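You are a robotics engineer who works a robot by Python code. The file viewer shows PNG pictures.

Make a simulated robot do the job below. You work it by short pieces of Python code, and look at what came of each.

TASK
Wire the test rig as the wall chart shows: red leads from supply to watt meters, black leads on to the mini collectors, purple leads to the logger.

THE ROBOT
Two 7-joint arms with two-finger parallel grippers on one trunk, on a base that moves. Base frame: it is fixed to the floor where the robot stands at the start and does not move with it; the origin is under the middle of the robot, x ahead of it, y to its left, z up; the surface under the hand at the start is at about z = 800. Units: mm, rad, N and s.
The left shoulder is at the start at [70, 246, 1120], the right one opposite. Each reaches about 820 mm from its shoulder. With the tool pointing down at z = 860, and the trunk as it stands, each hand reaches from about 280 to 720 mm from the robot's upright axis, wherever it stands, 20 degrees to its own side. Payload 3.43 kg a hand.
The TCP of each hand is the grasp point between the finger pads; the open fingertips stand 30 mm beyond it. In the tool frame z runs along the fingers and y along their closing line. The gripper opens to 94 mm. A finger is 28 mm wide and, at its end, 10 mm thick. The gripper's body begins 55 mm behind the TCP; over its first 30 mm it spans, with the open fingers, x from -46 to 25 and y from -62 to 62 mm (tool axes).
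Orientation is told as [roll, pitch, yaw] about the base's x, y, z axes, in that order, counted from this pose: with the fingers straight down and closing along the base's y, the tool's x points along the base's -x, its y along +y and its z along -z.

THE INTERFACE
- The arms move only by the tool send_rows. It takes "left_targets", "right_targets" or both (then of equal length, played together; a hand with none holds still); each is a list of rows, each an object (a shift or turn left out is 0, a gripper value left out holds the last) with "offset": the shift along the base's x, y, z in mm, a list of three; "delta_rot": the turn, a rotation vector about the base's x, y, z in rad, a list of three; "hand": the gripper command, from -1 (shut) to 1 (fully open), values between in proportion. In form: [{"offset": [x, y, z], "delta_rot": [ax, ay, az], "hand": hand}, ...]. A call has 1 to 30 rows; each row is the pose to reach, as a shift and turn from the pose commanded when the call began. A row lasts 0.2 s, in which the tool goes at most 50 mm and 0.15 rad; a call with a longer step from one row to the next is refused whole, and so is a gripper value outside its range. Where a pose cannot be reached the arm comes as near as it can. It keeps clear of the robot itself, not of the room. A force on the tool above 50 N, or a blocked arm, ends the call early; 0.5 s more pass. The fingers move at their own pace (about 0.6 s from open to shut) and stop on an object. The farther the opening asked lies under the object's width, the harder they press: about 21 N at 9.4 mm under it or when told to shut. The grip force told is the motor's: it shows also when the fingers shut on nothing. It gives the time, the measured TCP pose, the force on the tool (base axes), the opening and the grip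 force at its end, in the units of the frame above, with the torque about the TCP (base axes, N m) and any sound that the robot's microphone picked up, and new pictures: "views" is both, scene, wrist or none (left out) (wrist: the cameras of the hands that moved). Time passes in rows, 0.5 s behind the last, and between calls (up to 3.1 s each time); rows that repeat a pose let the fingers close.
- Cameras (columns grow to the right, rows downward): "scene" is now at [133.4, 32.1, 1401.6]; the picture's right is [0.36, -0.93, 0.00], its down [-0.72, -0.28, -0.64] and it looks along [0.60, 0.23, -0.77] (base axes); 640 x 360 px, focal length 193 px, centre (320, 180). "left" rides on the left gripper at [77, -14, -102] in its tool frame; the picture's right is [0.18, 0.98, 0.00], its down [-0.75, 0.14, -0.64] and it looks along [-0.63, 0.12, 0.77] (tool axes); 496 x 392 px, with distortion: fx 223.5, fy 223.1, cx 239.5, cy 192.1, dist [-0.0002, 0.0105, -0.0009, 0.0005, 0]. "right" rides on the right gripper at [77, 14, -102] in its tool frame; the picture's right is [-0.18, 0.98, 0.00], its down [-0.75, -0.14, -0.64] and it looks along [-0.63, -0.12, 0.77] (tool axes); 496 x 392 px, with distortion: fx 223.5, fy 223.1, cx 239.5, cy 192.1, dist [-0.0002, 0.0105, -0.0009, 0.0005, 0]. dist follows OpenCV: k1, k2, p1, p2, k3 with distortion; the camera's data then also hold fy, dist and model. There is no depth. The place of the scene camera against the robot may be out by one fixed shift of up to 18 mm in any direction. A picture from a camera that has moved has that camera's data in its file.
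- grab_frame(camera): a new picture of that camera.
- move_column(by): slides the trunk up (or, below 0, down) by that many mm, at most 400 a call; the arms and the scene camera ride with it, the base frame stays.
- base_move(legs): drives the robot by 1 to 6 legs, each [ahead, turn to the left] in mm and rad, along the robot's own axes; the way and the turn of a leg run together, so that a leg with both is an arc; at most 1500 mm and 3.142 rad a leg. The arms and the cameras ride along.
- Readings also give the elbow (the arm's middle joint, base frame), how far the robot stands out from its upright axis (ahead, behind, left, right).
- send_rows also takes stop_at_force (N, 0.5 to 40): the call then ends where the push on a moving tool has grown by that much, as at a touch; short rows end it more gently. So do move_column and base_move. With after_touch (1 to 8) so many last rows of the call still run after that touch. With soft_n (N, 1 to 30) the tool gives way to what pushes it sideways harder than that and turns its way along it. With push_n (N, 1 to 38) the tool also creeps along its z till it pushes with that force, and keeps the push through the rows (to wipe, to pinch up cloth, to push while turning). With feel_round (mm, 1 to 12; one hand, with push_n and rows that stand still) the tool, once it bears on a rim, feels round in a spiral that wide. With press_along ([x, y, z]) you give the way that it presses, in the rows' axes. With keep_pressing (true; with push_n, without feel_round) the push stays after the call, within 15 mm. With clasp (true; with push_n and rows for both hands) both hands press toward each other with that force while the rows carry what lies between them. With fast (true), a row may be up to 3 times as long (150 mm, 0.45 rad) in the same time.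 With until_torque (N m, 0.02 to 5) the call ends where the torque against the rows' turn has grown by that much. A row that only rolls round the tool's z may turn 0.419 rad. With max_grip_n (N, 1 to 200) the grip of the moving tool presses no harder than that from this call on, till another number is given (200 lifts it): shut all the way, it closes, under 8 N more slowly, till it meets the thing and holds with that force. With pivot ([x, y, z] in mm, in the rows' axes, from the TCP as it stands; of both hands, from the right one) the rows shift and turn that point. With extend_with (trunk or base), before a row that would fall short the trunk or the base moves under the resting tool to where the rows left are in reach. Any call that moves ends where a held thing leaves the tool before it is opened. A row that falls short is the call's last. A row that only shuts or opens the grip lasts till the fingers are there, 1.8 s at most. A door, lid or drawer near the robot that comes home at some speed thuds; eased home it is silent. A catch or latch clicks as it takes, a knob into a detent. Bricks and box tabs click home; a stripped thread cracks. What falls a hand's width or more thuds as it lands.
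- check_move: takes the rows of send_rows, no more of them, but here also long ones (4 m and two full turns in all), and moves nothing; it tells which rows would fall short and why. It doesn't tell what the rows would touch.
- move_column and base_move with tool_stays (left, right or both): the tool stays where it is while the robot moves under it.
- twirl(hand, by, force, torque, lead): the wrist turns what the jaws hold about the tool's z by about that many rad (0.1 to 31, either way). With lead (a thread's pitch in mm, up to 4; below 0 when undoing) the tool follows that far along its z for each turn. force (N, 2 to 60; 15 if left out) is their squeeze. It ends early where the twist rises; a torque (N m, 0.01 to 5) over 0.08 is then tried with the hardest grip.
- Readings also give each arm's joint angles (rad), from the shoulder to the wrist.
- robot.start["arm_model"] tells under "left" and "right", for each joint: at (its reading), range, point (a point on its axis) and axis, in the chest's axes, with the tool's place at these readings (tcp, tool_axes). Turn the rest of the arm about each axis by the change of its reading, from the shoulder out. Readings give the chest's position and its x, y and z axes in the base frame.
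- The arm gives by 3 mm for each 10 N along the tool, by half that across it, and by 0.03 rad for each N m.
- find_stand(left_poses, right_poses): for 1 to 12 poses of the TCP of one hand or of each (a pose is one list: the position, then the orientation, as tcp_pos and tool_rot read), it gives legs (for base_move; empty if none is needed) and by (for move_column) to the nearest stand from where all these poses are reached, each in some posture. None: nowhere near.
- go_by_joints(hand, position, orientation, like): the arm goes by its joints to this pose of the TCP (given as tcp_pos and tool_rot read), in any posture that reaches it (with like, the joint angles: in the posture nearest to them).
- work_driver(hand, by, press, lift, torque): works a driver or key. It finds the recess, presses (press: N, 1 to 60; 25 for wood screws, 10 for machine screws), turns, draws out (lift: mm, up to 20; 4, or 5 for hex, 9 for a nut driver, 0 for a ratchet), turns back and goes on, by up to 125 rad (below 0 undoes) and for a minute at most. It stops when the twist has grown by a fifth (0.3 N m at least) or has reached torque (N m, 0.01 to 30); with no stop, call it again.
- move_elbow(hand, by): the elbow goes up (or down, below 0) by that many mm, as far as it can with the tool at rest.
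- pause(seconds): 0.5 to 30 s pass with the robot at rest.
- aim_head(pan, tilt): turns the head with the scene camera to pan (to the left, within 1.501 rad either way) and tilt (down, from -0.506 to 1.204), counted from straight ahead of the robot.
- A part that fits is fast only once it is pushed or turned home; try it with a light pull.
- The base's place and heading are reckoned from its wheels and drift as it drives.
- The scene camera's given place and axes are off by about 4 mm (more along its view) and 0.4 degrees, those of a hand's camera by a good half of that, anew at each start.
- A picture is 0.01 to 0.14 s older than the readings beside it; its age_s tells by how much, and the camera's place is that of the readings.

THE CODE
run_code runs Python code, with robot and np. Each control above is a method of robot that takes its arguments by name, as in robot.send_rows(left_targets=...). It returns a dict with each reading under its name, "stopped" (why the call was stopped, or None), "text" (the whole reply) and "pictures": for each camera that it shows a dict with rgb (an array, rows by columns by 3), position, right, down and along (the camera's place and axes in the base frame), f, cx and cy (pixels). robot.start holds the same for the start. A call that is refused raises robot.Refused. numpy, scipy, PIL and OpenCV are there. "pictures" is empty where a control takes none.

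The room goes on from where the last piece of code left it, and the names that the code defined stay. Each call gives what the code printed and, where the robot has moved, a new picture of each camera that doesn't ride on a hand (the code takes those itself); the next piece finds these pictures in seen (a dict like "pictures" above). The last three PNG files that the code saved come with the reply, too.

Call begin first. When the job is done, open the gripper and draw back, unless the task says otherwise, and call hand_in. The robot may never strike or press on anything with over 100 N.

Request:
begin()

```text
The code runs in /workdir/runs/start0.
clock: 0.0
left_tcp_pos: [357.3, 465.4, 1127.4]
left_tool_rot: [0.0, -0.002, 0.0]
left_wrist_force: [0.3, -0.5, -0.4]
left_moment: [0.0, -0.01, -0.01]
left_grip_width: 94.1
left_finger_force: 0.1
left_joint angles: [2.955, -0.166, -0.81, 1.904, 0.688, -1.466, -0.457]
left_elbow: [145.2, 219.7, 1400.4]
right_tcp_pos: [357.1, 30.2, 1170.6]
right_tool_rot: [0.0, 0.003, 0.0]
right_wrist_force: [0.5, -0.2, -0.3]
right_moment: [0.04, 0.01, -0.03]
right_grip_width: 93.8
right_finger_force: 0.1
right_joint angles: [2.267, 0.265, 1.571, 1.662, 1.56, 2.073, -2.407]
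right_elbow: [289.7, -296.3, 1305.0]
trunk travel left (down, up): [-700.0, 140.0]
robot x, y, heading: [0.8, -0.8, 0.004]
stands out: [417.0, 272.0, 528.0, 349.0]
chest position: [1.1, -0.5, 1120.4]
chest axes: [[1.0, 0.0, -0.0001], [0.0, 1.0, -0.0001], [0.0001, 0.0001, 1.0]]
head pan, tilt: [0.367, 0.876]
at 0 s; pictures: scene
```

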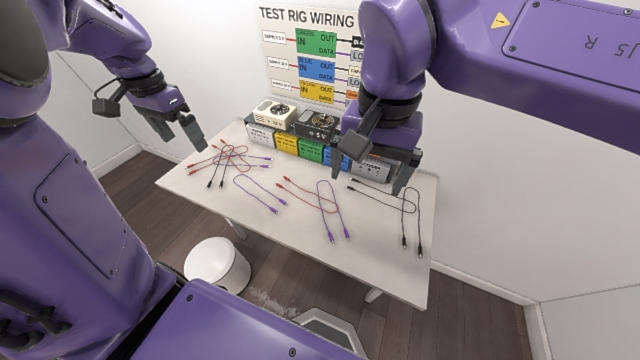

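```python
from PIL import Image
import json
print(robot.start.keys())
for k,v in robot.start.items():
    if k not in('pictures','text'): print(k, v)
def sv(p,name,scale=2):
    im=Image.fromarray(p['rgb']); 
    if scale!=1: im=im.resize((int(im.width*scale),int(im.height*scale)),Image.LANCZOS)
    im.save(name+'.png')
for c in ['scene','left','right']:
    r=robot.grab_frame(camera=c)
    p=r['pictures'][c]
    print(c,{k:v for k,v in p.items() if k!='rgb'})
    sv(p,c)
```

```text
dict_keys(['stopped', 'text', 'clock', 'left_tcp_pos', 'left_tool_rot', 'left_wrist_force', 'left_moment', 'left_grip_width', 'left_finger_force', 'left_joint angles', 'left_elbow', 'right_tcp_pos', 'right_tool_rot', 'right_wrist_force', 'right_moment', 'right_grip_width', 'right_finger_force', 'right_joint angles', 'right_elbow', 'trunk travel left (down, up)', 'robot x, y, heading', 'stands out', 'chest position', 'chest axes', 'head pan, tilt', 'pictures', 'arm_model'])
stopped None
clock 0.0
left_tcp_pos [357.3, 465.4, 1127.4]
left_tool_rot [0.0, -0.002, 0.0]
left_wrist_force [0.3, -0.5, -0.4]
left_moment [0.0, -0.01, -0.01]
left_grip_width 94.1
left_finger_force 0.1
left_joint angles [2.955, -0.166, -0.81, 1.904, 0.688, -1.466, -0.457]
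left_elbow [145.2, 219.7, 1400.4]
right_tcp_pos [357.1, 30.2, 1170.6]
right_tool_rot [0.0, 0.003, 0.0]
right_wrist_force [0.5, -0.2, -0.3]
right_moment [0.04, 0.01, -0.03]
right_grip_width 93.8
right_finger_force 0.1
right_joint angles [2.267, 0.265, 1.571, 1.662, 1.56, 2.073, -2.407]
right_elbow [289.7, -296.3, 1305.0]
trunk travel left (down, up) [-700.0, 140.0]
robot x, y, heading [0.8, -0.8, 0.004]
stands out [417.0, 272.0, 528.0, 349.0]
chest position [1.1, -0.5, 1120.4]
chest axes [[1.0, 0.0, -0.0001], [0.0, 1.0, -0.0001], [0.0001, 0.0001, 1.0]]
head pan, tilt [0.367, 0.876]
arm_model {'left': {'at': [2.95484, -0.16581, -0.80948, 1.9045, 0.68731, -1.4666, -0.45763], 'range': [[-1.15192, 2.96706], [-0.40143, 2.56563], [-2.56563, 2.56563], [0.03491, 2.51327], [-2.86234, 2.86234], [-2.86234, 2.86234], [-3.00197, 3.00197]], 'point': [[69.9, 176.9, 0.1], [69.9, 246.2, 0.1], [85.8, 231.8, 84.3], [143.6, 219.5, 280.4], [219.9, 299.8, 272.4], [356.7, 465.6, 198.0], [356.8, 465.6, 143.0]], 'axis': [[0.0, -1.0, -0.0001], [-0.9826, 0.0, 0.1855], [-0.183, 0.1651, -0.9692], [-0.6903, 0.6803, 0.2462], [-0.6015, -0.7287, 0.3273], [0.3821, -0.7771, 0.5], [-0.0007, -0.0005, 1.0]], 'slides': [False, False, False, False, False, False, False], 'tcp': [356.9, 465.7, 8.0], 'tool_axes': [[-1.0, 0.0002, -0.0007], [0.0002, 1.0, 0.0005], [0.0007, 0.0005, -1.0]]}, 'right': {'at': [2.26806, 0.26599, 1.57062, 1.66243, 1.55998, 2.07275, -2.40681], 'range': [[-1.15192, 2.96706], [-0.40143, 2.56563], [-2.56563, 2.56563], [0.03491, 2.51327], [-2.86234, 2.86234], [-2.86234, 2.86234], [-3.00197, 3.00197]], 'point': [[69.9, -177.2, 0.1], [69.9, -246.4, 0.0], [134.1, -269.2, 53.9], [290.0, -293.9, 184.5], [326.6, -193.7, 215.1], [356.9, 30.3, 240.5], [356.9, 30.4, 185.5]], 'axis': [[0.0, -1.0, -0.0001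], [0.6422, 0.0001, -0.7665], [0.7396, -0.2629, 0.6196], [-0.6422, 0.0001, 0.7666], [0.1331, 0.9848, 0.1115], [-0.581, 0.6429, -0.4991], [-0.0008, 0.0009, -1.0]], 'slides': [False, False, False, False, False, False, False], 'tcp': [356.7, 30.5, 50.5], 'tool_axes': [[-1.0, 0.0, 0.0008], [0.0, 1.0, 0.0009], [-0.0008, 0.0009, -1.0]]}}
scene {'position': array([ 133.4,   32.1, 1401.6]), 'right': array([ 3.580e-01, -9.337e-01,  1.000e-04]), 'down': array([-0.7174, -0.2751, -0.6401]), 'along': array([ 0.5977,  0.2291, -0.7683]), 'f': 193.3, 'cx': 320.0, 'cy': 180.0, 'age_s': 0.019}
left {'position': array([ 281.3,  451.1, 1228.9]), 'right': array([-1.828e-01,  9.831e-01,  9.000e-04]), 'down': array([0.7533, 0.1395, 0.6426]), 'along': array([ 0.6317,  0.1182, -0.7662]), 'f': 223.5, 'cx': 239.5, 'cy': 192.1, 'fy': 223.1, 'dist': array([-0.0002,  0.0105, -0.0009,  0.0005,  0.    ]), 'model': 'radial', 'age_s': 0.031}
right {'position': array([ 278.5,   44.7, 1272.3]), 'right': array([1.832e-01, 9.831e-01, 7.000e-04]), 'down': array([ 0.7541, -0.141 ,  0.6415]), 'along': array([ 0.6307, -0.1169, -0.7672]), 'f': 223.5, 'cx': 239.5, 'cy': 192.1, 'fy': 223.1, 'dist': array([-0.0002,  0.0105, -0.0009,  0.0005,  0.    ]), 'model': 'radial', 'age_s': 0.015}
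at 0 s; pictures: scene.png, left.png, right.png
```

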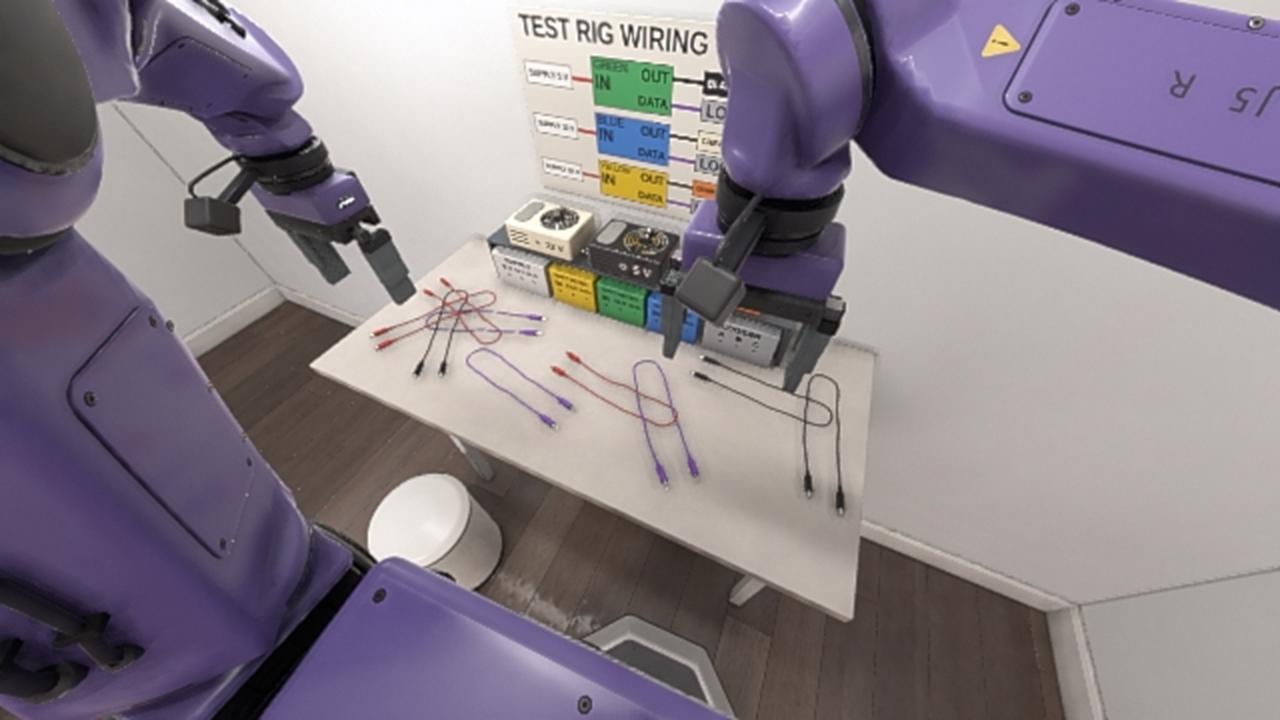

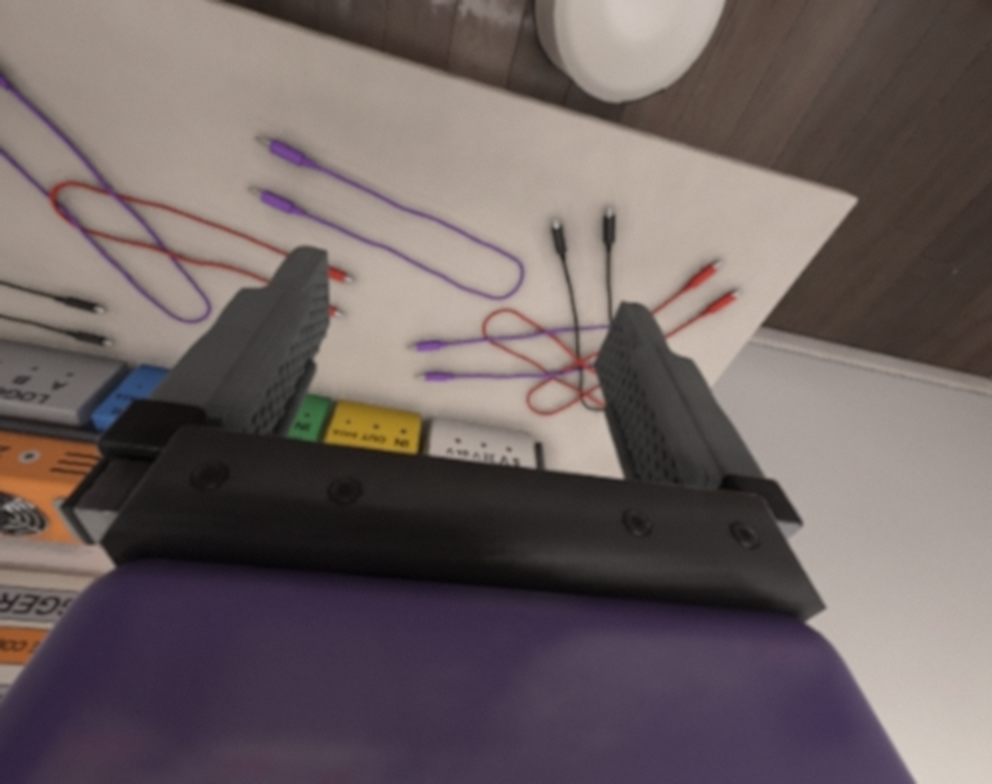

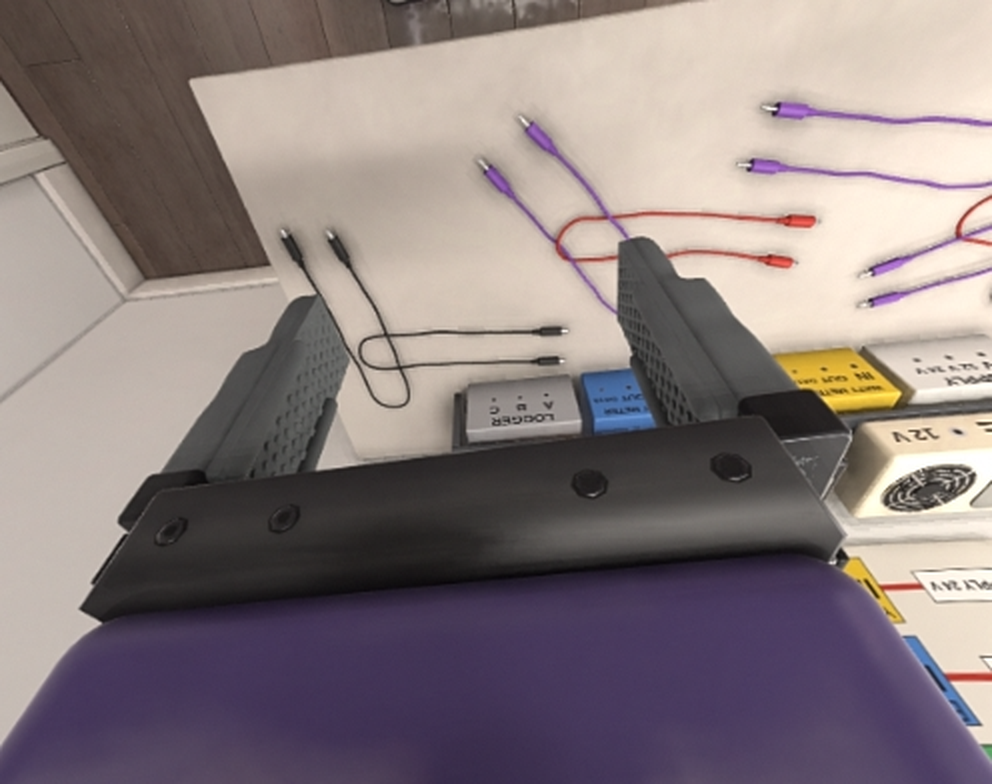

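```python
import cv2, time
from scipy.spatial.transform import Rotation as Rot
np.set_printoptions(precision=3,suppress=True,linewidth=150)
R0=np.diag([-1.,1.,-1.])
def rpy2R(r): return Rot.from_euler('xyz',r).as_matrix()@R0
def R2rpy(R): return Rot.from_matrix(R@R0.T).as_euler('xyz')
def ray(p,u,v):
    if 'dist' in p:
        K=np.array([[p['f'],0,p['cx']],[0,p['fy'],p['cy']],[0,0,1.]])
        x,y=cv2.undistortPoints(np.array([[[u,v]]],float),K,np.array(p['dist'],float))[0,0]
    else:
        x,y=(u-p['cx'])/p['f'],(v-p['cy'])/p['f']
    d=np.array(p['right'])*x+np.array(p['down'])*y+np.array(p['along'])
    return np.array(p['position'],float),d/np.linalg.norm(d)
def hit(p,u,v,z=800,ax=2):
    o,d=ray(p,u,v); return o+d*(z-o[ax])/d[ax]
def proj(p,P):
    P=np.atleast_2d(np.array(P,float))-p['position']
    c=np.stack([P@p['right'],P@p['down'],P@p['along']],1)
    if 'dist' in p:
        K=np.array([[p['f'],0,p['cx']],[0,p['fy'],p['cy']],[0,0,1.]])
        return cv2.projectPoints(c,np.zeros(3),np.zeros(3),K,np.array(p['dist'],float))[0][:,0]
    return np.stack([c[:,0]/c[:,2]*p['f']+p['cx'],c[:,1]/c[:,2]*p['f']+p['cy']],1)
s=robot.start['pictures']['scene']
for n,(u,v) in dict(tl=(156,183),tr=(426,310),br=(438,176),bl=(238,118),sup=(246,137),log=(385,184)).items(): print(n,hit(s,u,v))
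rows=[{"offset":[0,-30*(i+1),0]} for i in range(11)]
print(robot.check_move(right_targets=rows)['text'])
r=robot.send_rows(right_targets=rows)
print(r['text'])
r=robot.aim_head(pan=0.1,tilt=0.5)
sv(r['pictures']['scene'],'scene',2.5)
```

```text
tl [352.013 818.19  800.   ]
tr [ 289.753 -202.735  800.   ]
br [ 795.633 -234.985  800.   ]
bl [855.635 794.391 800.   ]
sup [729.511 654.646 800.   ]
log [674.745 -37.615 800.   ]
right hand would fall short: row 10, 11 (row 10: joint 1, 7 at its end (1 is at the shoulder); short by 29.0 mm and 0.0 rad; another posture of the arm reaches the last pose; with extend_with the robot looks for a place from which the rows are in reach)
clock: 3.1
left_tcp_pos: [357.4, 465.5, 1127.4]
left_tool_rot: [0.0, -0.002, 0.0]
left_wrist_force: [-0.6, 0.6, 0.1]
left_moment: [0.03, 0.01, 0.03]
left_grip_width: 94.1
left_finger_force: 0.1
left_joint angles: [2.955, -0.166, -0.81, 1.902, 0.688, -1.47, -0.457]
left_elbow: [145.2, 219.7, 1400.4]
right_tcp_pos: [358.5, -239.2, 1171.7]
right_tool_rot: [0.003, 0.005, -0.006]
right_wrist_force: [0.2, -0.8, 0.9]
right_moment: [0.05, 0.02, -0.01]
right_grip_width: 93.8
right_finger_force: 0.0
right_joint angles: [2.826, 1.025, 0.944, 2.051, 1.532, 2.204, -3.014]
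right_elbow: [140.2, -480.1, 1276.2]
right hand out of reach, approached as far as the arm can: row 10 (row 10: joint 7 at its end (1 is at the shoulder); short by 28.0 mm and 0.0 rad)
right joints allow a turn about the tool's z of: [5.934, 0.0]
trunk travel left (down, up): [-700.0, 140.0]
robot x, y, heading: [0.8, -0.8, 0.004]
stands out: [414.0, 272.0, 528.0, 558.0]
chest position: [-0.2, 0.6, 1119.5]
chest axes: [[1.0, 0.0, 0.0], [0.0, 1.0, -0.0001], [0.0, 0.0001, 1.0]]
head pan, tilt: [0.367, 0.876]
at 4 s; pictures: scene, scene.png
```

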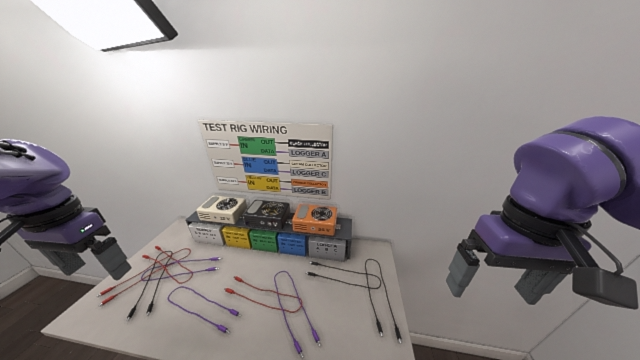

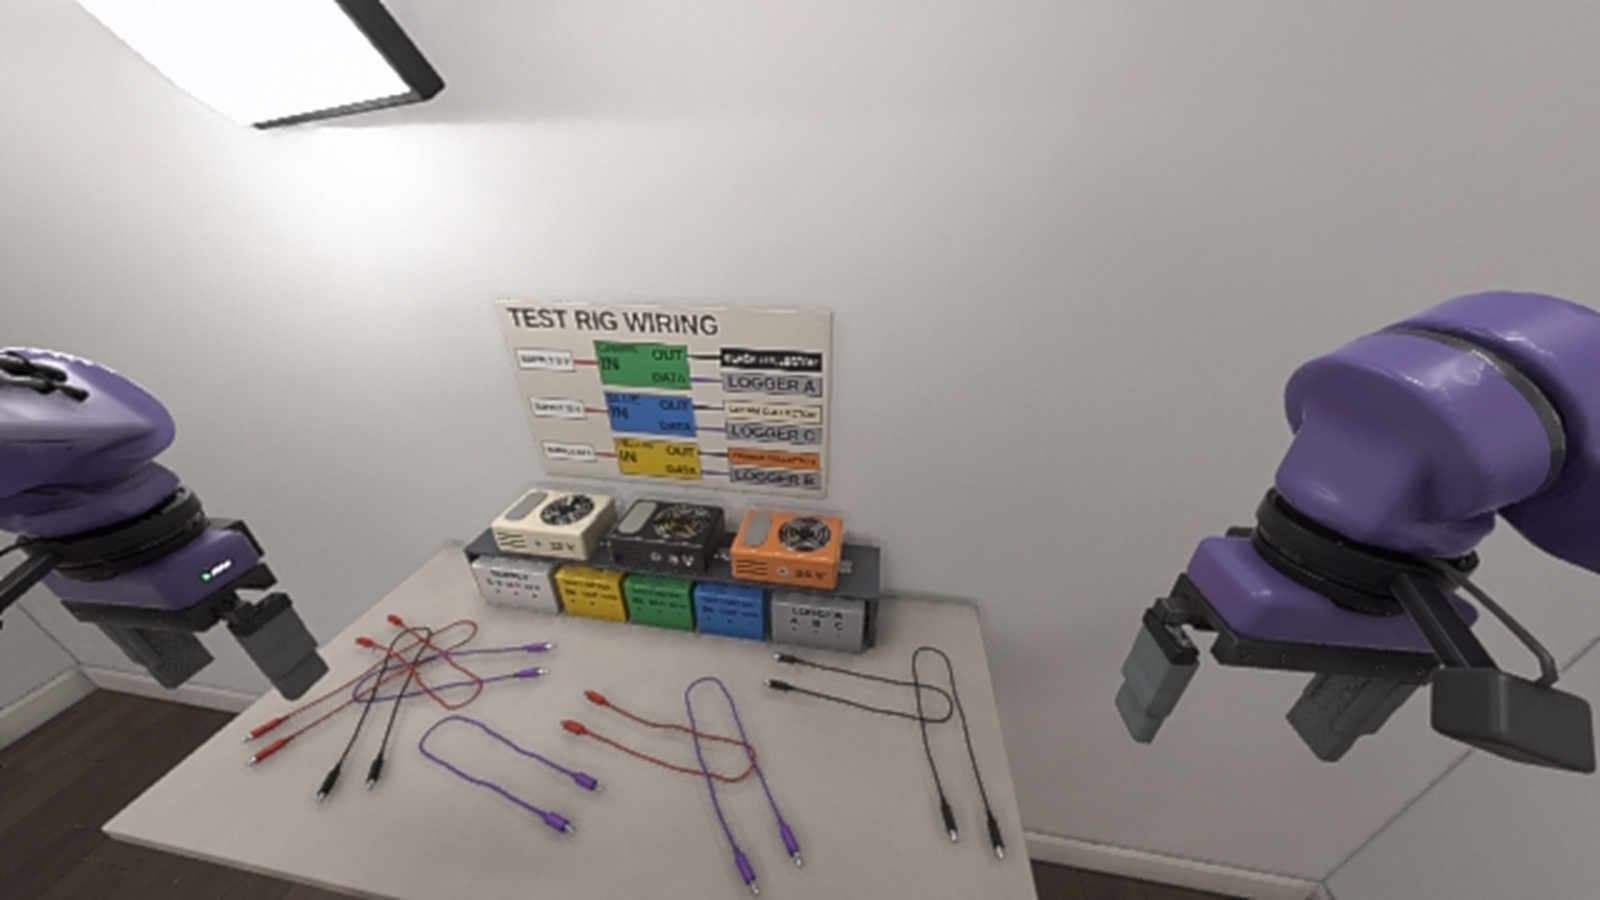

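```python
AM=robot.start['arm_model']
from scipy.optimize import least_squares
def fk_local(h,q,pts=False):
    m=AM[h]; R=np.eye(3); t=np.zeros(3); P=[]
    for i in range(7):
        p=np.array(m['point'][i]); a=np.array(m['axis'][i]); a=a/np.linalg.norm(a)
        P.append(R@p+t)
        Ri=cv2.Rodrigues(a*(q[i]-m['at'][i]))[0]
        t=R@(p-Ri@p)+t; R=R@Ri
    pos=R@np.array(m['tcp'])+t; RR=R@np.array(m['tool_axes']).T
    return (pos,RR,P) if pts else (pos,RR)
def fk(h,q,st,pts=False):
    C=np.array(st['chest axes']).T; c=np.array(st['chest position'])
    p,R,P=fk_local(h,q,True)
    if pts: return C@p+c,C@R,[C@x+c for x in P]
    return C@p+c,C@R
st=r
for h in ['left','right']:
    p,R=fk(h,st[h+'_joint angles'],st); print(p,R2rpy(R),st[h+'_tcp_pos'],st[h+'_tool_rot'])
def ik(h,pos,R,st,q0,w=0.0):
    rg=np.array(AM[h]['range']); lo,hi=rg[:,0]+0.03,rg[:,1]-0.03
    q0=np.clip(q0,lo+1e-3,hi-1e-3); mid=(lo+hi)/2
    def f(q):
        p,RR=fk(h,q,st)
        return np.concatenate([(p-pos),Rot.from_matrix(RR@R.T).as_rotvec()*200,0.3*(q-q0), w*((q-mid)/(hi-lo)*2)**4])
    s=least_squares(f,q0,bounds=(lo,hi),max_nfev=60)
    return s.x,np.linalg.norm(s.fun[:6])
def margin(h,q):
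    rg=np.array(AM[h]['range']); return np.minimum(q-rg[:,0],rg[:,1]-q)
def ik_all(h,pos,R,st,n=20,seed=0):
    rng=np.random.default_rng(seed); rg=np.array(AM[h]['range']); out=[]
    for i in range(n):
        q,e=ik(h,np.array(pos,float),R,st,rng.uniform(rg[:,0],rg[:,1])*0.8,w=3.0)
        if e<1: out.append(q)
    return out
t0=time.time()
for h,pos,rpy in [('right',[450,0,1000],[0,-0.6,0]),('left',[450,450,1000],[0,-0.6,0])]:
    print(h)
    for q in ik_all(h,pos,rpy2R(rpy),st):
        print(q,margin(h,q).min().round(2),fk(h,q,st,True)[2][3])
print(time.time()-t0)
print(rpy2R([0,-0.6,0]))
```

```text
[ 357.099  466.49  1128.385] [ 0.002 -0.002 -0.   ] [357.4, 465.4, 1127.3] [0.0, -0.002, 0.0]
[ 357.404 -239.888 1171.52 ] [ 0.004  0.002 -0.006] [358.4, -239.2, 1171.6] [0.003, 0.005, -0.006]
right
[ 2.031  0.376  1.307  2.079  0.811  1.63  -1.881] 0.43 [ 323.898 -325.561 1236.823]
[ 2.099  0.357  1.252  2.079  0.881  1.556 -1.836] 0.43 [ 317.209 -320.622 1253.237]
[ 2.088  0.36   1.261  2.079  0.869  1.568 -1.843] 0.43 [ 318.367 -321.504 1250.565]
[ 2.078  0.363  1.268  2.079  0.859  1.578 -1.849] 0.43 [ 319.349 -322.243 1248.247]
[ 2.096  0.358  1.254  2.079  0.877  1.559 -1.838] 0.43 [ 317.542 -320.877 1252.474]
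[ 2.125  0.349  1.231  2.079  0.907  1.528 -1.819] 0.43 [ 314.464 -318.498 1259.324]
[ 2.156  0.338  1.207  2.079  0.939  1.493 -1.8  ] 0.43 [ 310.921 -315.684 1266.721]
[ 2.149  0.34   1.212  2.079  0.931  1.501 -1.805] 0.43 [ 311.767 -316.364 1264.997]
[ 2.158  0.336  1.205  2.078 -1.335 -1.491  2.208] 0.43 [ 310.69  -315.355 1267.255]
[ 2.154  0.338  1.208  2.078 -1.336 -1.495  2.209] 0.43 [ 311.132 -315.709 1266.364]
[ 2.099  0.357  1.251  2.079  0.881  1.555 -1.836] 0.43 [ 317.177 -320.598 1253.308]
[ 2.27   0.29   1.118  2.078 -1.313 -1.364  2.179] 0.44 [ 296.211 -303.217 1293.117]
[ 2.111  0.353  1.242  2.079  0.892  1.543 -1.828] 0.43 [ 315.972 -319.67  1256.021]
left
[ 0.62   2.05   2.436  2.186  1.411  0.888 -2.972] 0.03 [  20.417  512.543 1227.383]
[ 2.714 -0.122 -0.756  2.184  1.646 -0.806 -1.554] 0.25 [ 209.568  231.644 1374.392]
[ 0.999 -0.371 -2.164  2.183 -1.802  2.755  0.725] 0.03 [313.037 164.456 982.738]
[ 2.692 -0.144 -0.771  2.184 -1.903  0.839  1.152] 0.26 [ 214.652  225.529 1371.094]
[ 0.619  2.05   2.437  2.186  1.412  0.887 -2.972] 0.03 [  20.457  512.437 1227.663]
[ 2.688 -0.148 -0.774  2.184 -1.9    0.845  1.15 ] 0.25 [ 215.536  224.453 1370.49 ]
[ 2.715 -0.12  -0.755  2.184  1.644 -0.804 -1.555] 0.25 [ 209.195  232.105 1374.624]
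[ 1.876  1.848  1.425  2.184 -1.366 -1.389  0.763] 0.33 [  22.366  533.234 1100.19 ]
[ 0.619  2.05   2.437  2.186  1.412  0.887 -2.972] 0.03 [  20.447  512.455 1227.615]
[2.543 1.947 0.878 2.184 0.765 1.642 2.964] 0.04 [  37.396  524.384 1038.563]
[ 1.84   1.847  1.456  2.184 -1.365 -1.378  0.761] 0.33 [  21.922  533.331 1102.898]
[ 1.925  1.85   1.382  2.184 -1.368 -1.404  0.766] 0.33 [  23.018  533.058 1096.386]
[2.548 1.948 0.875 2.184 0.763 1.645 2.962] 0.04 [  37.566  524.251 1038.042]
[ 0.618  2.051  2.438  2.186  1.412  0.886 -2.972] 0.03 [  20.464  512.418 1227.714]
[-0.729  1.229 -2.163  2.184 -1.386 -1.578  0.797] 0.33 [  32.8    527.738 1053.516]
[ 2.69  -0.146 -0.772  2.184 -1.902  0.841  1.151] 0.26 [ 215.018  225.082 1370.845]
[ 2.684 -0.152 -0.776  2.184 -1.898  0.85   1.148] 0.25 [ 216.371  223.439 1369.911]
6.92153000831604
[[-0.825  0.     0.565]
 [ 0.     1.     0.   ]
 [-0.565  0.    -0.825]]
at 4 s; pictures: none, as the robot has not moved
```

```python
S={'st':r}
def upd(r):
    S['st']={**S['st'],**{k:v for k,v in r.items() if k not in('pictures',)}}; return r
def pose(h):
    st=S['st']; return np.array(st[h+'_tcp_pos'],float),rpy2R(st[h+'_tool_rot'])
def brief(r,h):
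    ex=[l for l in r['text'].split('\n') if not any(l.startswith(k) for k in ['clock','left_','right_','trunk','robot x','stands','chest','head pan'])]
    print(h,'pos',r[h+'_tcp_pos'],'rot',r[h+'_tool_rot'],'F',r[h+'_wrist_force'],'M',r[h+'_moment'],'w',r[h+'_grip_width'],'gf',r[h+'_finger_force'],'q',np.round(r[h+'_joint angles'],2),'|',r['stopped'],ex)
def mkrows(h,pos=None,R=None,step=35,rstep=0.12,hand=None,hold=0,nmin=1):
    p0,R0_=pose(h)
    d=np.zeros(3) if pos is None else np.array(pos,float)-p0
    w=np.zeros(3) if R is None else Rot.from_matrix(R@R0_.T).as_rotvec()
    n=int(max(nmin,np.ceil(np.linalg.norm(d)/step),np.ceil(np.linalg.norm(w)/rstep)))
    rows=[{'offset':(d*(i+1)/n).tolist(),'delta_rot':(w*(i+1)/n).tolist()} for i in range(n)]
    rows+= [dict(rows[-1]) for _ in range(hold)]
    if hand is not None:
        for x in rows: x['hand']=float(hand)
    return rows
def go(h,pos=None,R=None,step=35,rstep=0.12,hand=None,hold=0,check=True,quiet=False,**kw):
    rows=mkrows(h,pos,R,step,rstep,hand,hold)
    if len(rows)>30:
        p0,R0_=pose(h); k=len(rows)//2
        r=go(h,p0+rows[k]['offset'],Rot.from_rotvec(rows[k]['delta_rot']).as_matrix()@R0_,step,rstep,hand,0,check,True,**kw)
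        if r['stopped']: return r
        return go(h,pos if pos is not None else p0,R if R is not None else R0_,step,rstep,hand,hold,check,quiet,**kw)
    if check:
        t=robot.check_move(**{h+'_targets':rows})['text']
        if 'short' in t: raise RuntimeError(t)
    r=upd(robot.send_rows(**{h+'_targets':rows},**kw))
    if not quiet or r['stopped']: brief(r,h)
    return r
def gj(h,pos,R,like=None):
    kw={} if like is None else {'like':[float(x) for x in like]}
    r=upd(robot.go_by_joints(hand=h,position=[float(x) for x in pos],orientation=[float(x) for x in R2rpy(R)],**kw)); brief(r,h); return r
PICS={}
def snap(c,name=None,scale=2,flip=True,save=True):
    p=robot.grab_frame(camera=c)['pictures'][c]
    if c!='scene': p['tcp'],p['R']=pose(c)
    name=name or c; PICS[name]=p
    if save:
        im=Image.fromarray(p['rgb']); im=im.resize((int(im.width*scale),int(im.height*scale)),Image.LANCZOS)
        if flip and c!='scene': im=im.rotate(180)
        im.save(name+'.png')
    return p
print(robot.check_move(right_targets=[{'offset':[0,10,0]}])['text'])
go('right',[430,100,1080],rpy2R([0,-0.7,0]))
snap('right','r1')
```

```text
every row is in reach
right pos [429.0, 98.7, 1079.0] rot [0.0, -0.709, -0.003] F [-0.2, 0.1, 0.6] M [0.06, -0.02, 0.04] w 93.8 gf 0.0 q [ 2.4   0.    1.28  1.83  1.18  1.5  -1.78] | None ["right joints allow a turn about the tool's z of: [5.934, -1.222]"]
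at 7 s; pictures: scene, r1.png
```

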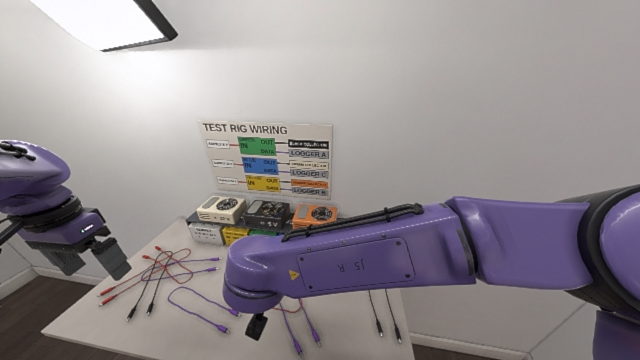

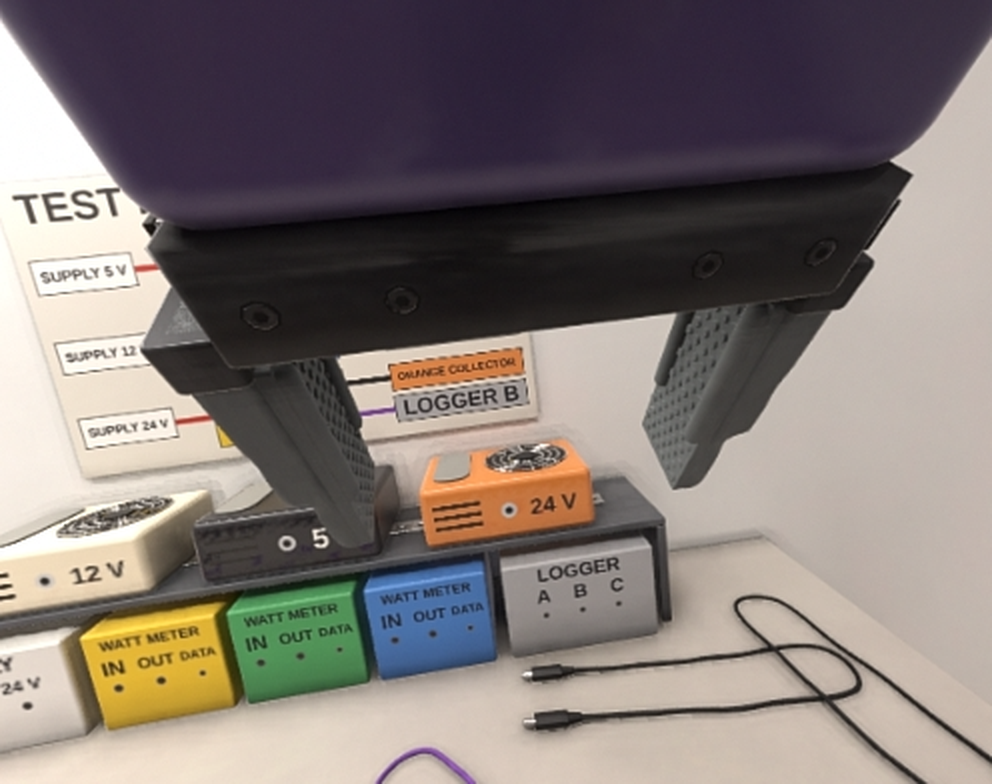

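```python
go('right',[540,170,1150],rpy2R([0,-1.2,0.25]))
snap('right','r2')
go('right',[500,170,960],rpy2R([0,-0.8,0.25]))
snap('right','r3')
```

```text
right pos [539.9, 168.7, 1149.4] rot [-0.007, -1.195, 0.261] F [0.0, 0.6, 0.9] M [-0.03, 0.02, 0.0] w 93.8 gf 0.0 q [ 2.37 -0.13  1.16  1.56  0.78  1.18 -1.7 ] | None ["right joints allow a turn about the tool's z of: [5.934, -1.396]"]
right pos [499.8, 170.1, 962.2] rot [0.002, -0.805, 0.248] F [0.4, -0.5, -0.3] M [0.02, 0.02, -0.02] w 93.8 gf 0.0 q [ 2.09 -0.21  1.08  1.57  0.9   1.16 -1.69] | None ["right joints allow a turn about the tool's z of: [5.934, -1.222]"]
at 11 s; pictures: scene, r2.png, r3.png
```

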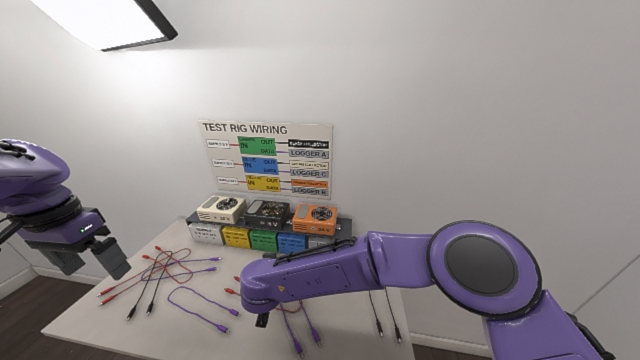

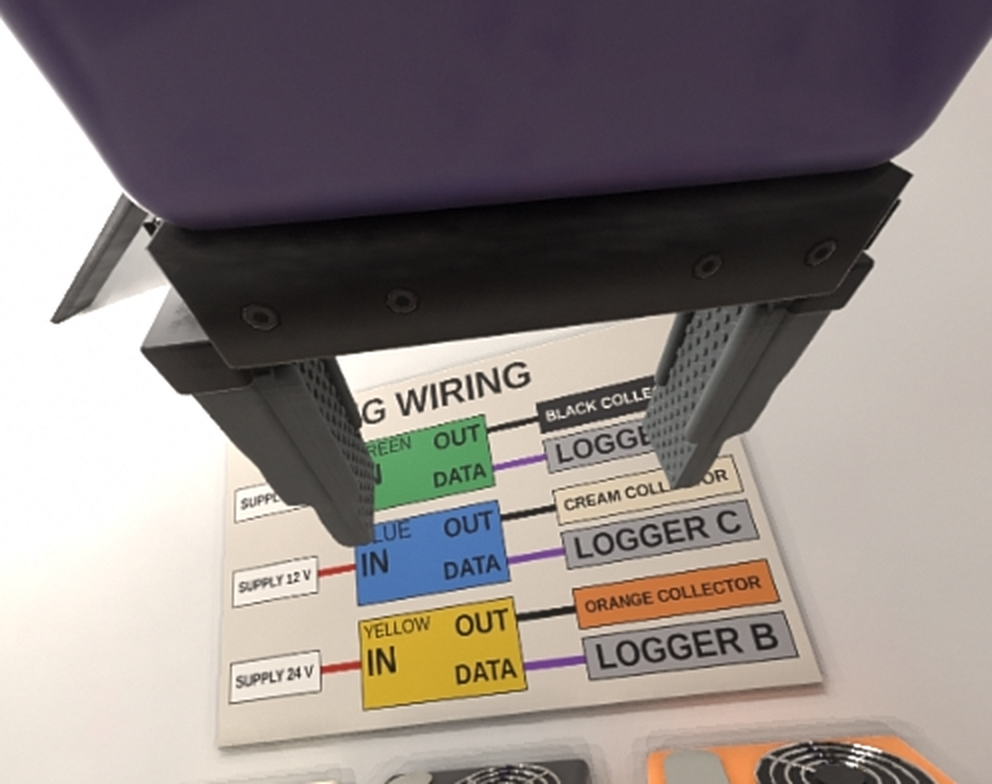

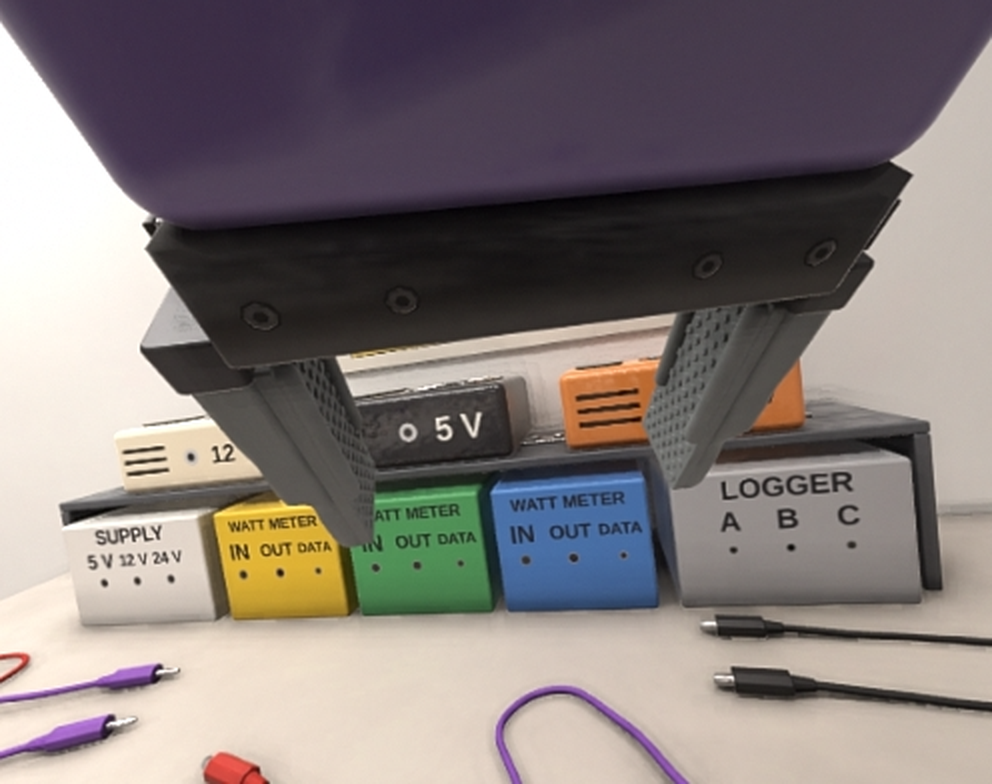

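```python
def unflip(U,V,scale=2): # pixel in saved flipped image -> raw pixel
    return 495-((U+0.5)/scale-0.5), 391-((V+0.5)/scale-0.5)
def tri(obs):
    A=np.zeros((3,3));b=np.zeros(3);L=[]
    for p,u,v in obs:
        o,d=ray(p,u,v);M=np.eye(3)-np.outer(d,d);A+=M;b+=M@o;L.append((o,M))
    X=np.linalg.solve(A,b); return X,[round(float(np.linalg.norm(M@(X-o))),1) for o,M in L]
def T(*a): return tri([(PICS[n],*unflip(U,V)) for n,U,V in a])
m={'s24':((27,706),(171,579)),'yI':((119,688),(243,574)),'yO':((161,680),(280,573)),'yD':((202,673),(318,571)),
'gI':((261,663),(375,568)),'gO':((301,656),(417,565)),'gD':((339,650),(460,563)),'bI':((395,640),(526,560)),'bO':((433,633),(574,558)),'bD':((470,627),(623,555)),
'A':((546,615),(733,550)),'B':((583,609),(791,547)),'C':((619,603),(851,544)),'cream':((44,581),(191,457)),'black':((287,543),(408,432))}
for k,(a,b) in m.items(): print(k,*T(('r1',*a),('r3',*b)))
print(T(('r1',524,676),('r3',702,627)),T(('r1',525,722),('r3',715,680)))
r=upd(robot.aim_head(pan=0.5,tilt=1.2))
sv(r['pictures']['scene'],'scene',2)
```

```text
s24 [696.076 499.923 837.455] [1.1, 1.1]
yI [689.047 428.126 839.382] [1.3, 1.3]
yO [691.607 398.301 836.426] [1.3, 1.3]
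yD [689.239 364.451 836.383] [1.1, 1.1]
gI [684.769 314.67  836.993] [1.4, 1.4]
gO [681.649 280.04  837.942] [1.4, 1.4]
gD [679.779 246.963 837.547] [1.1, 1.1]
bI [681.109 198.597 835.123] [1.1, 1.1]
bO [682.867 164.517 833.001] [0.9, 0.9]
bD [679.238 130.362 834.041] [0.9, 0.9]
A [673.373  59.526 834.524] [0.7, 0.7]
B [670.606  24.786 834.963] [0.8, 0.8]
C [668.389  -9.432 835.205] [0.9, 0.9]
cream [715.722 479.739 934.798] [1.1, 1.1]
black [702.707 279.643 935.158] [1.2, 1.2]
(array([653.465,  88.784, 794.877]), [1.0, 1.0]) (array([609.443,  95.481, 793.439]), [0.6, 0.6])
at 12 s; pictures: scene, scene.png
```

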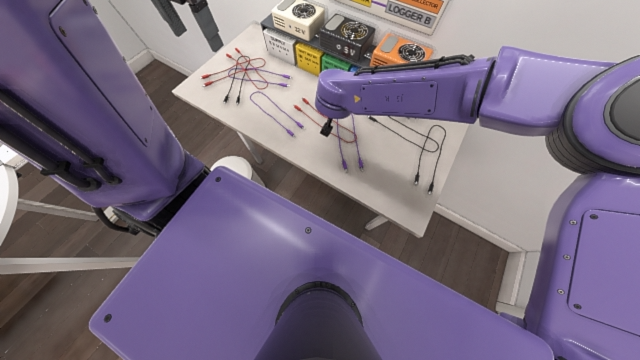

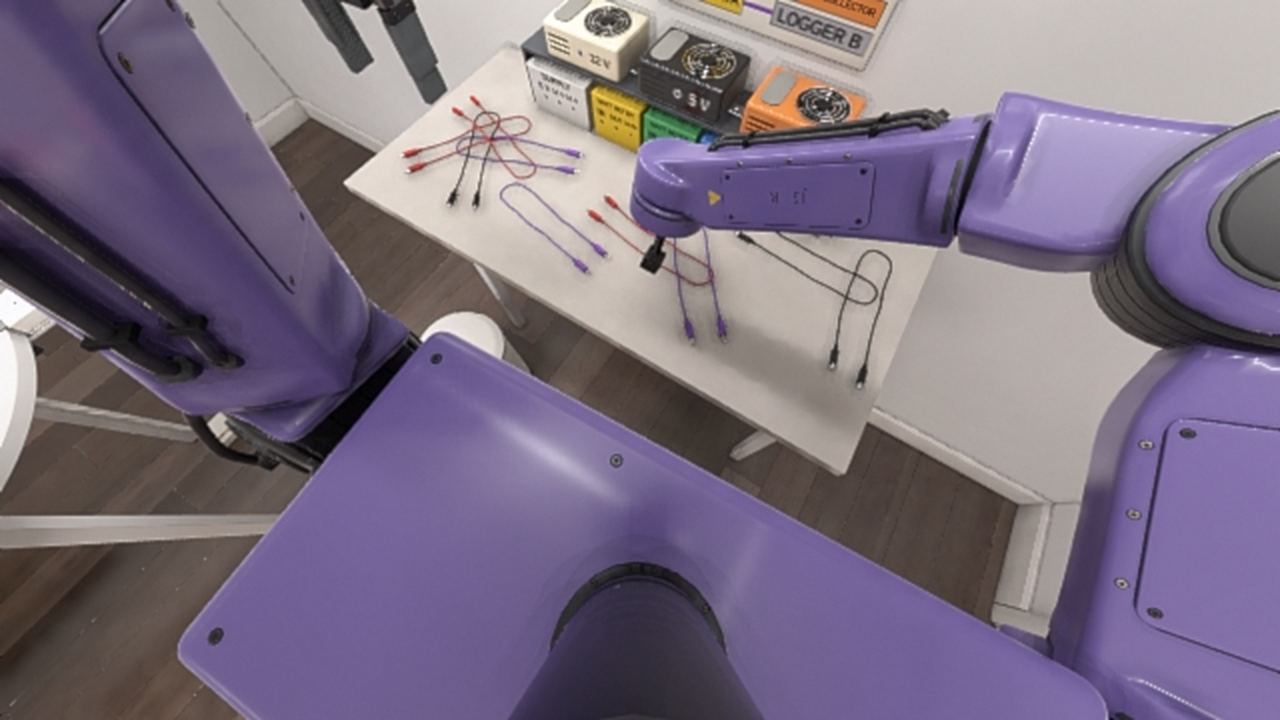

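```python
go('right',[400,-50,1050],rpy2R([0,-0.3,0.25]))
r=upd(robot.aim_head(pan=1.5,tilt=0.9)); PICS['sL']=r['pictures']['scene']
sv(r['pictures']['scene'],'sL',2)
r=upd(robot.aim_head(pan=-1.5,tilt=0.9)); PICS['sR']=r['pictures']['scene']
sv(r['pictures']['scene'],'sR',2)
r=upd(robot.aim_head(pan=0.6,tilt=0.9)); PICS['sM']=r['pictures']['scene']
sv(r['pictures']['scene'],'sM',2)
```

```text
right pos [401.1, -48.8, 1045.8] rot [0.005, -0.303, 0.251] F [0.6, 0.1, 0.4] M [0.0, -0.04, 0.0] w 93.8 gf 0.1 q [ 2.37  0.57  1.18  2.16  1.49  1.41 -2.33] | None ["right joints allow a turn about the tool's z of: [5.411, -0.524]"]
at 21 s; pictures: scene, sL.png, sR.png, sM.png
```

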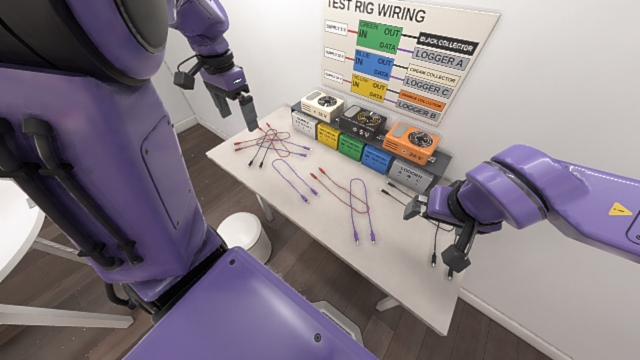

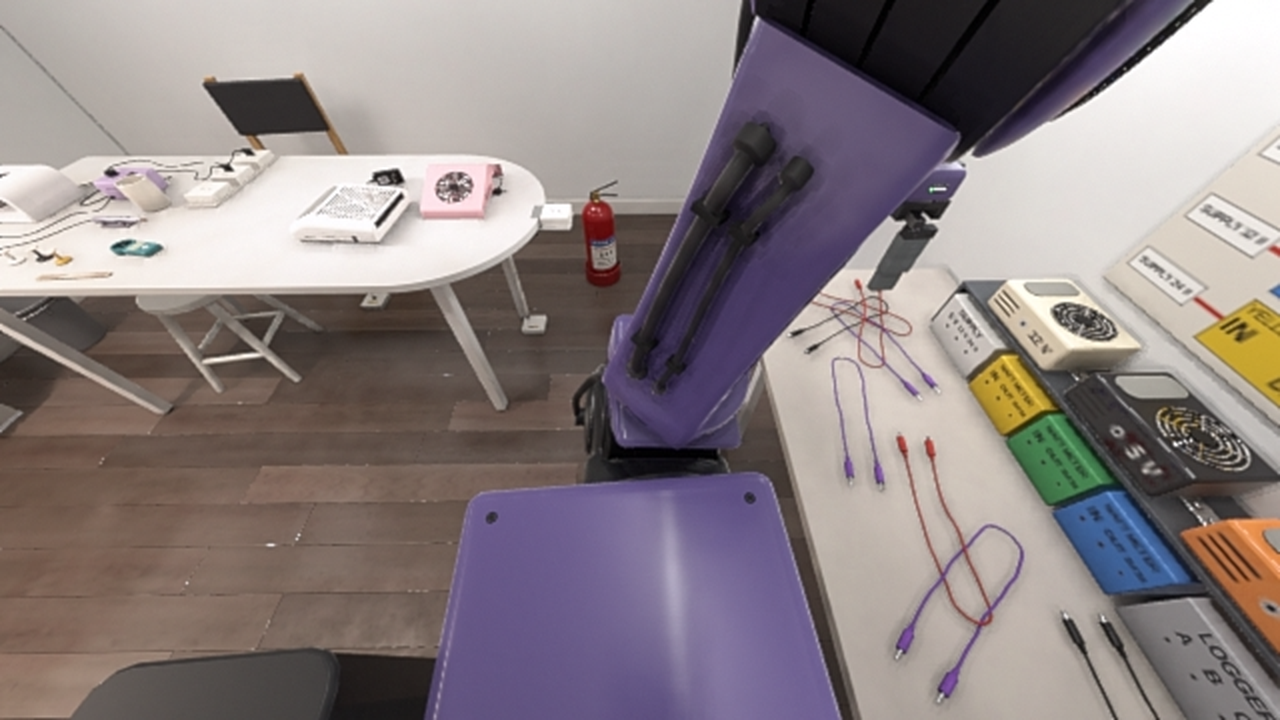

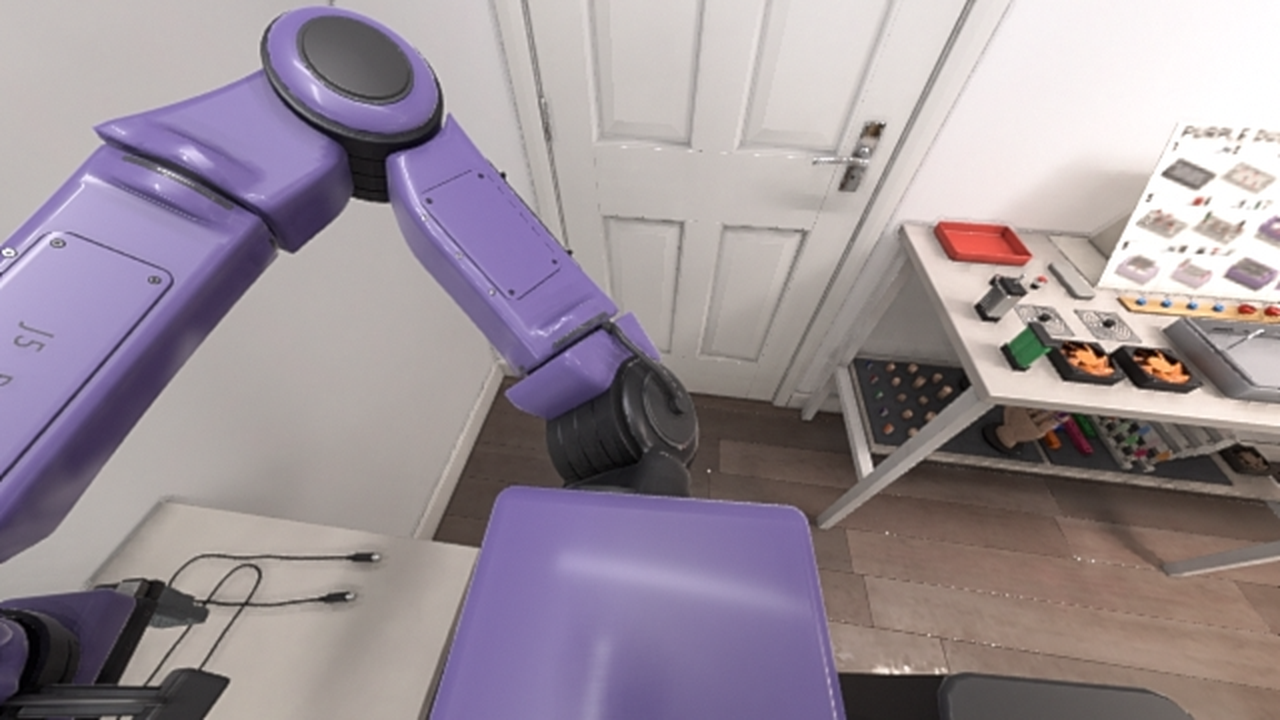

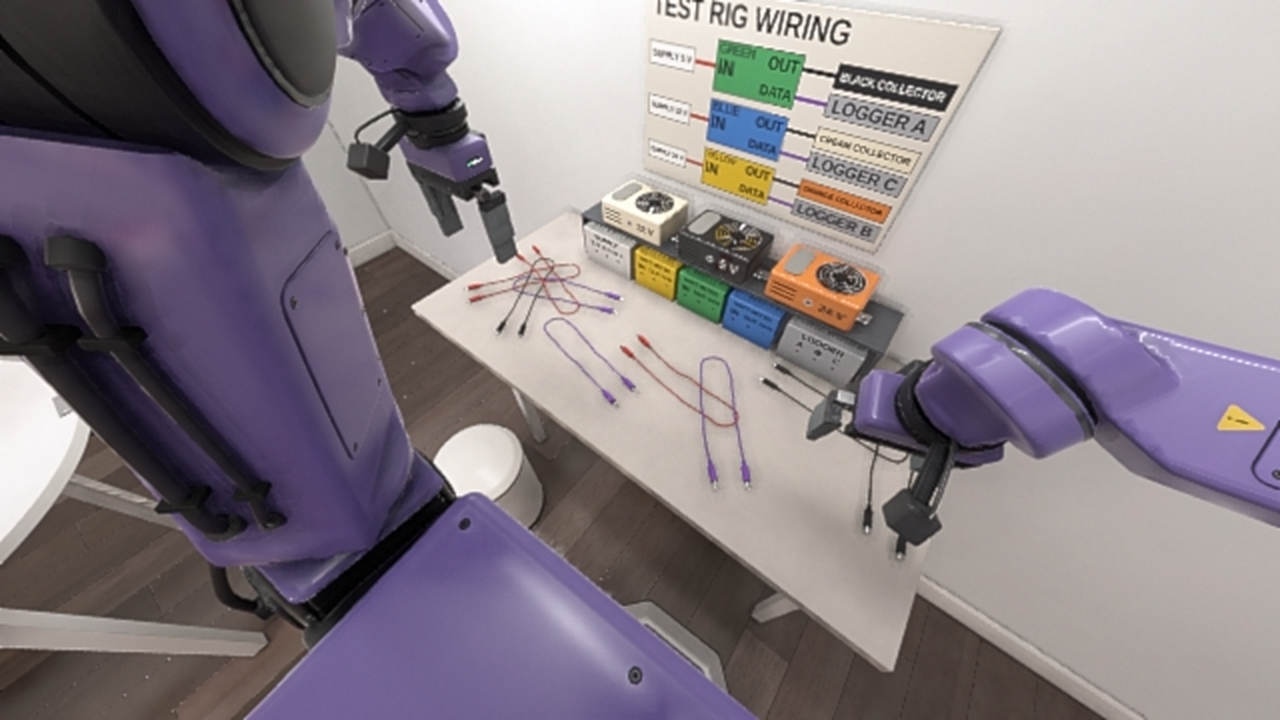

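```python
def H(n,U,V,z,sc=2):
    p=PICS[n]
    u,v=((U+.5)/sc-.5,(V+.5)/sc-.5)
    if 'dist' in p: u,v=495-u,391-v
    return hit(p,u,v,z).round(0)
print('leg',H('sL',502,408,0),'table2 edge',H('sL',430,287,750),H('sL',540,220,750),H('sL',100,295,750))
print('bin bottom',H('sM',540,490,0),H('sM',530,525,0),'bin top',[H('sM',*x,300) for x in[(435,462),(480,425),(520,460),(490,498)]])
print('base',[H('sM',*x,250) for x in[(625,605),(650,602),(718,655)]])
print('right leg',H('sR',822,525,0),H('sR',985,400,800))
print('table legs',H('sM',540,440,0),H('sM',757,618,0))
print('table',[H('sM',*x,790) for x in[(413,308),(891,670),(575,207)]])
def ortho(p,z=795,x0=280,x1=800,y0=-260,y1=840,s=1.2):
    xs=x1-np.arange(int((x1-x0)*s))/s; ys=y1-np.arange(int((y1-y0)*s))/s
    X,Y=np.meshgrid(xs,ys,indexing='ij'); P=np.stack([X.ravel(),Y.ravel(),np.full(X.size,z)],1)
    c=(P-p['position'])@np.array([p['right'],p['down'],p['along']]).T
    x=c[:,0]/c[:,2];y=c[:,1]/c[:,2]
    if 'dist' in p:
        k1,k2,p1,p2,k3=p['dist'];r2=x*x+y*y;f=1+k1*r2+k2*r2*r2
        x,y=x*f+2*p1*x*y+p2*(r2+2*x*x),y*f+p1*(r2+2*y*y)+2*p2*x*y
    u=x*p['f']+p['cx'];v=y*p.get('fy',p['f'])+p['cy'];u[c[:,2]<1]=-10
    return cv2.remap(p['rgb'],u.reshape(X.shape).astype('f4'),v.reshape(X.shape).astype('f4'),cv2.INTER_CUBIC)
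def osave(p,name,z=795,x0=280,x1=800,y0=-260,y1=840,s=1.2,g=100):
    im=ortho(p,z,x0,x1,y0,y1,s).copy()
    for x in np.arange(np.ceil(x0/g)*g,x1,g):
        v=int(round((x1-x)*s)); cv2.putText(im,str(int(x)),(0,v),0,0.45,(0,110,0),1)
        for y in np.arange(np.ceil(y0/g)*g,y1,g):
            cv2.drawMarker(im,(int(round((y1-y)*s)),v),(0,160,0),cv2.MARKER_CROSS,7,1)
    for y in np.arange(np.ceil(y0/g)*g,y1,g): cv2.putText(im,str(int(y)),(int((y1-y)*s)-12,12),0,0.45,(0,110,0),1)
    Image.fromarray(im).save(name+'.png')
osave(PICS['sM'],'o')
```

```text
leg [-462.  982.    0.] table2 edge [-418.  875.  750.] [-168. 1161.  750.] [-1225.   905.   750.]
bin bottom [333. 638.   0.] [224. 582.   0.] bin top [array([171., 831., 300.]), array([333., 817., 300.]), array([320., 626., 300.]), array([191., 613., 300.])]
base [array([202., 151., 250.]), array([243., 103., 250.]), array([245., -89., 250.])]
right leg [-541. -517.    0.] [-544. -515.  800.]
table legs [479. 778.   0.] [ 417. -175.    0.]
table [array([355., 831., 790.]), array([ 294., -206.,  790.]), array([886., 807., 790.])]
at 21 s; pictures: o.png
```

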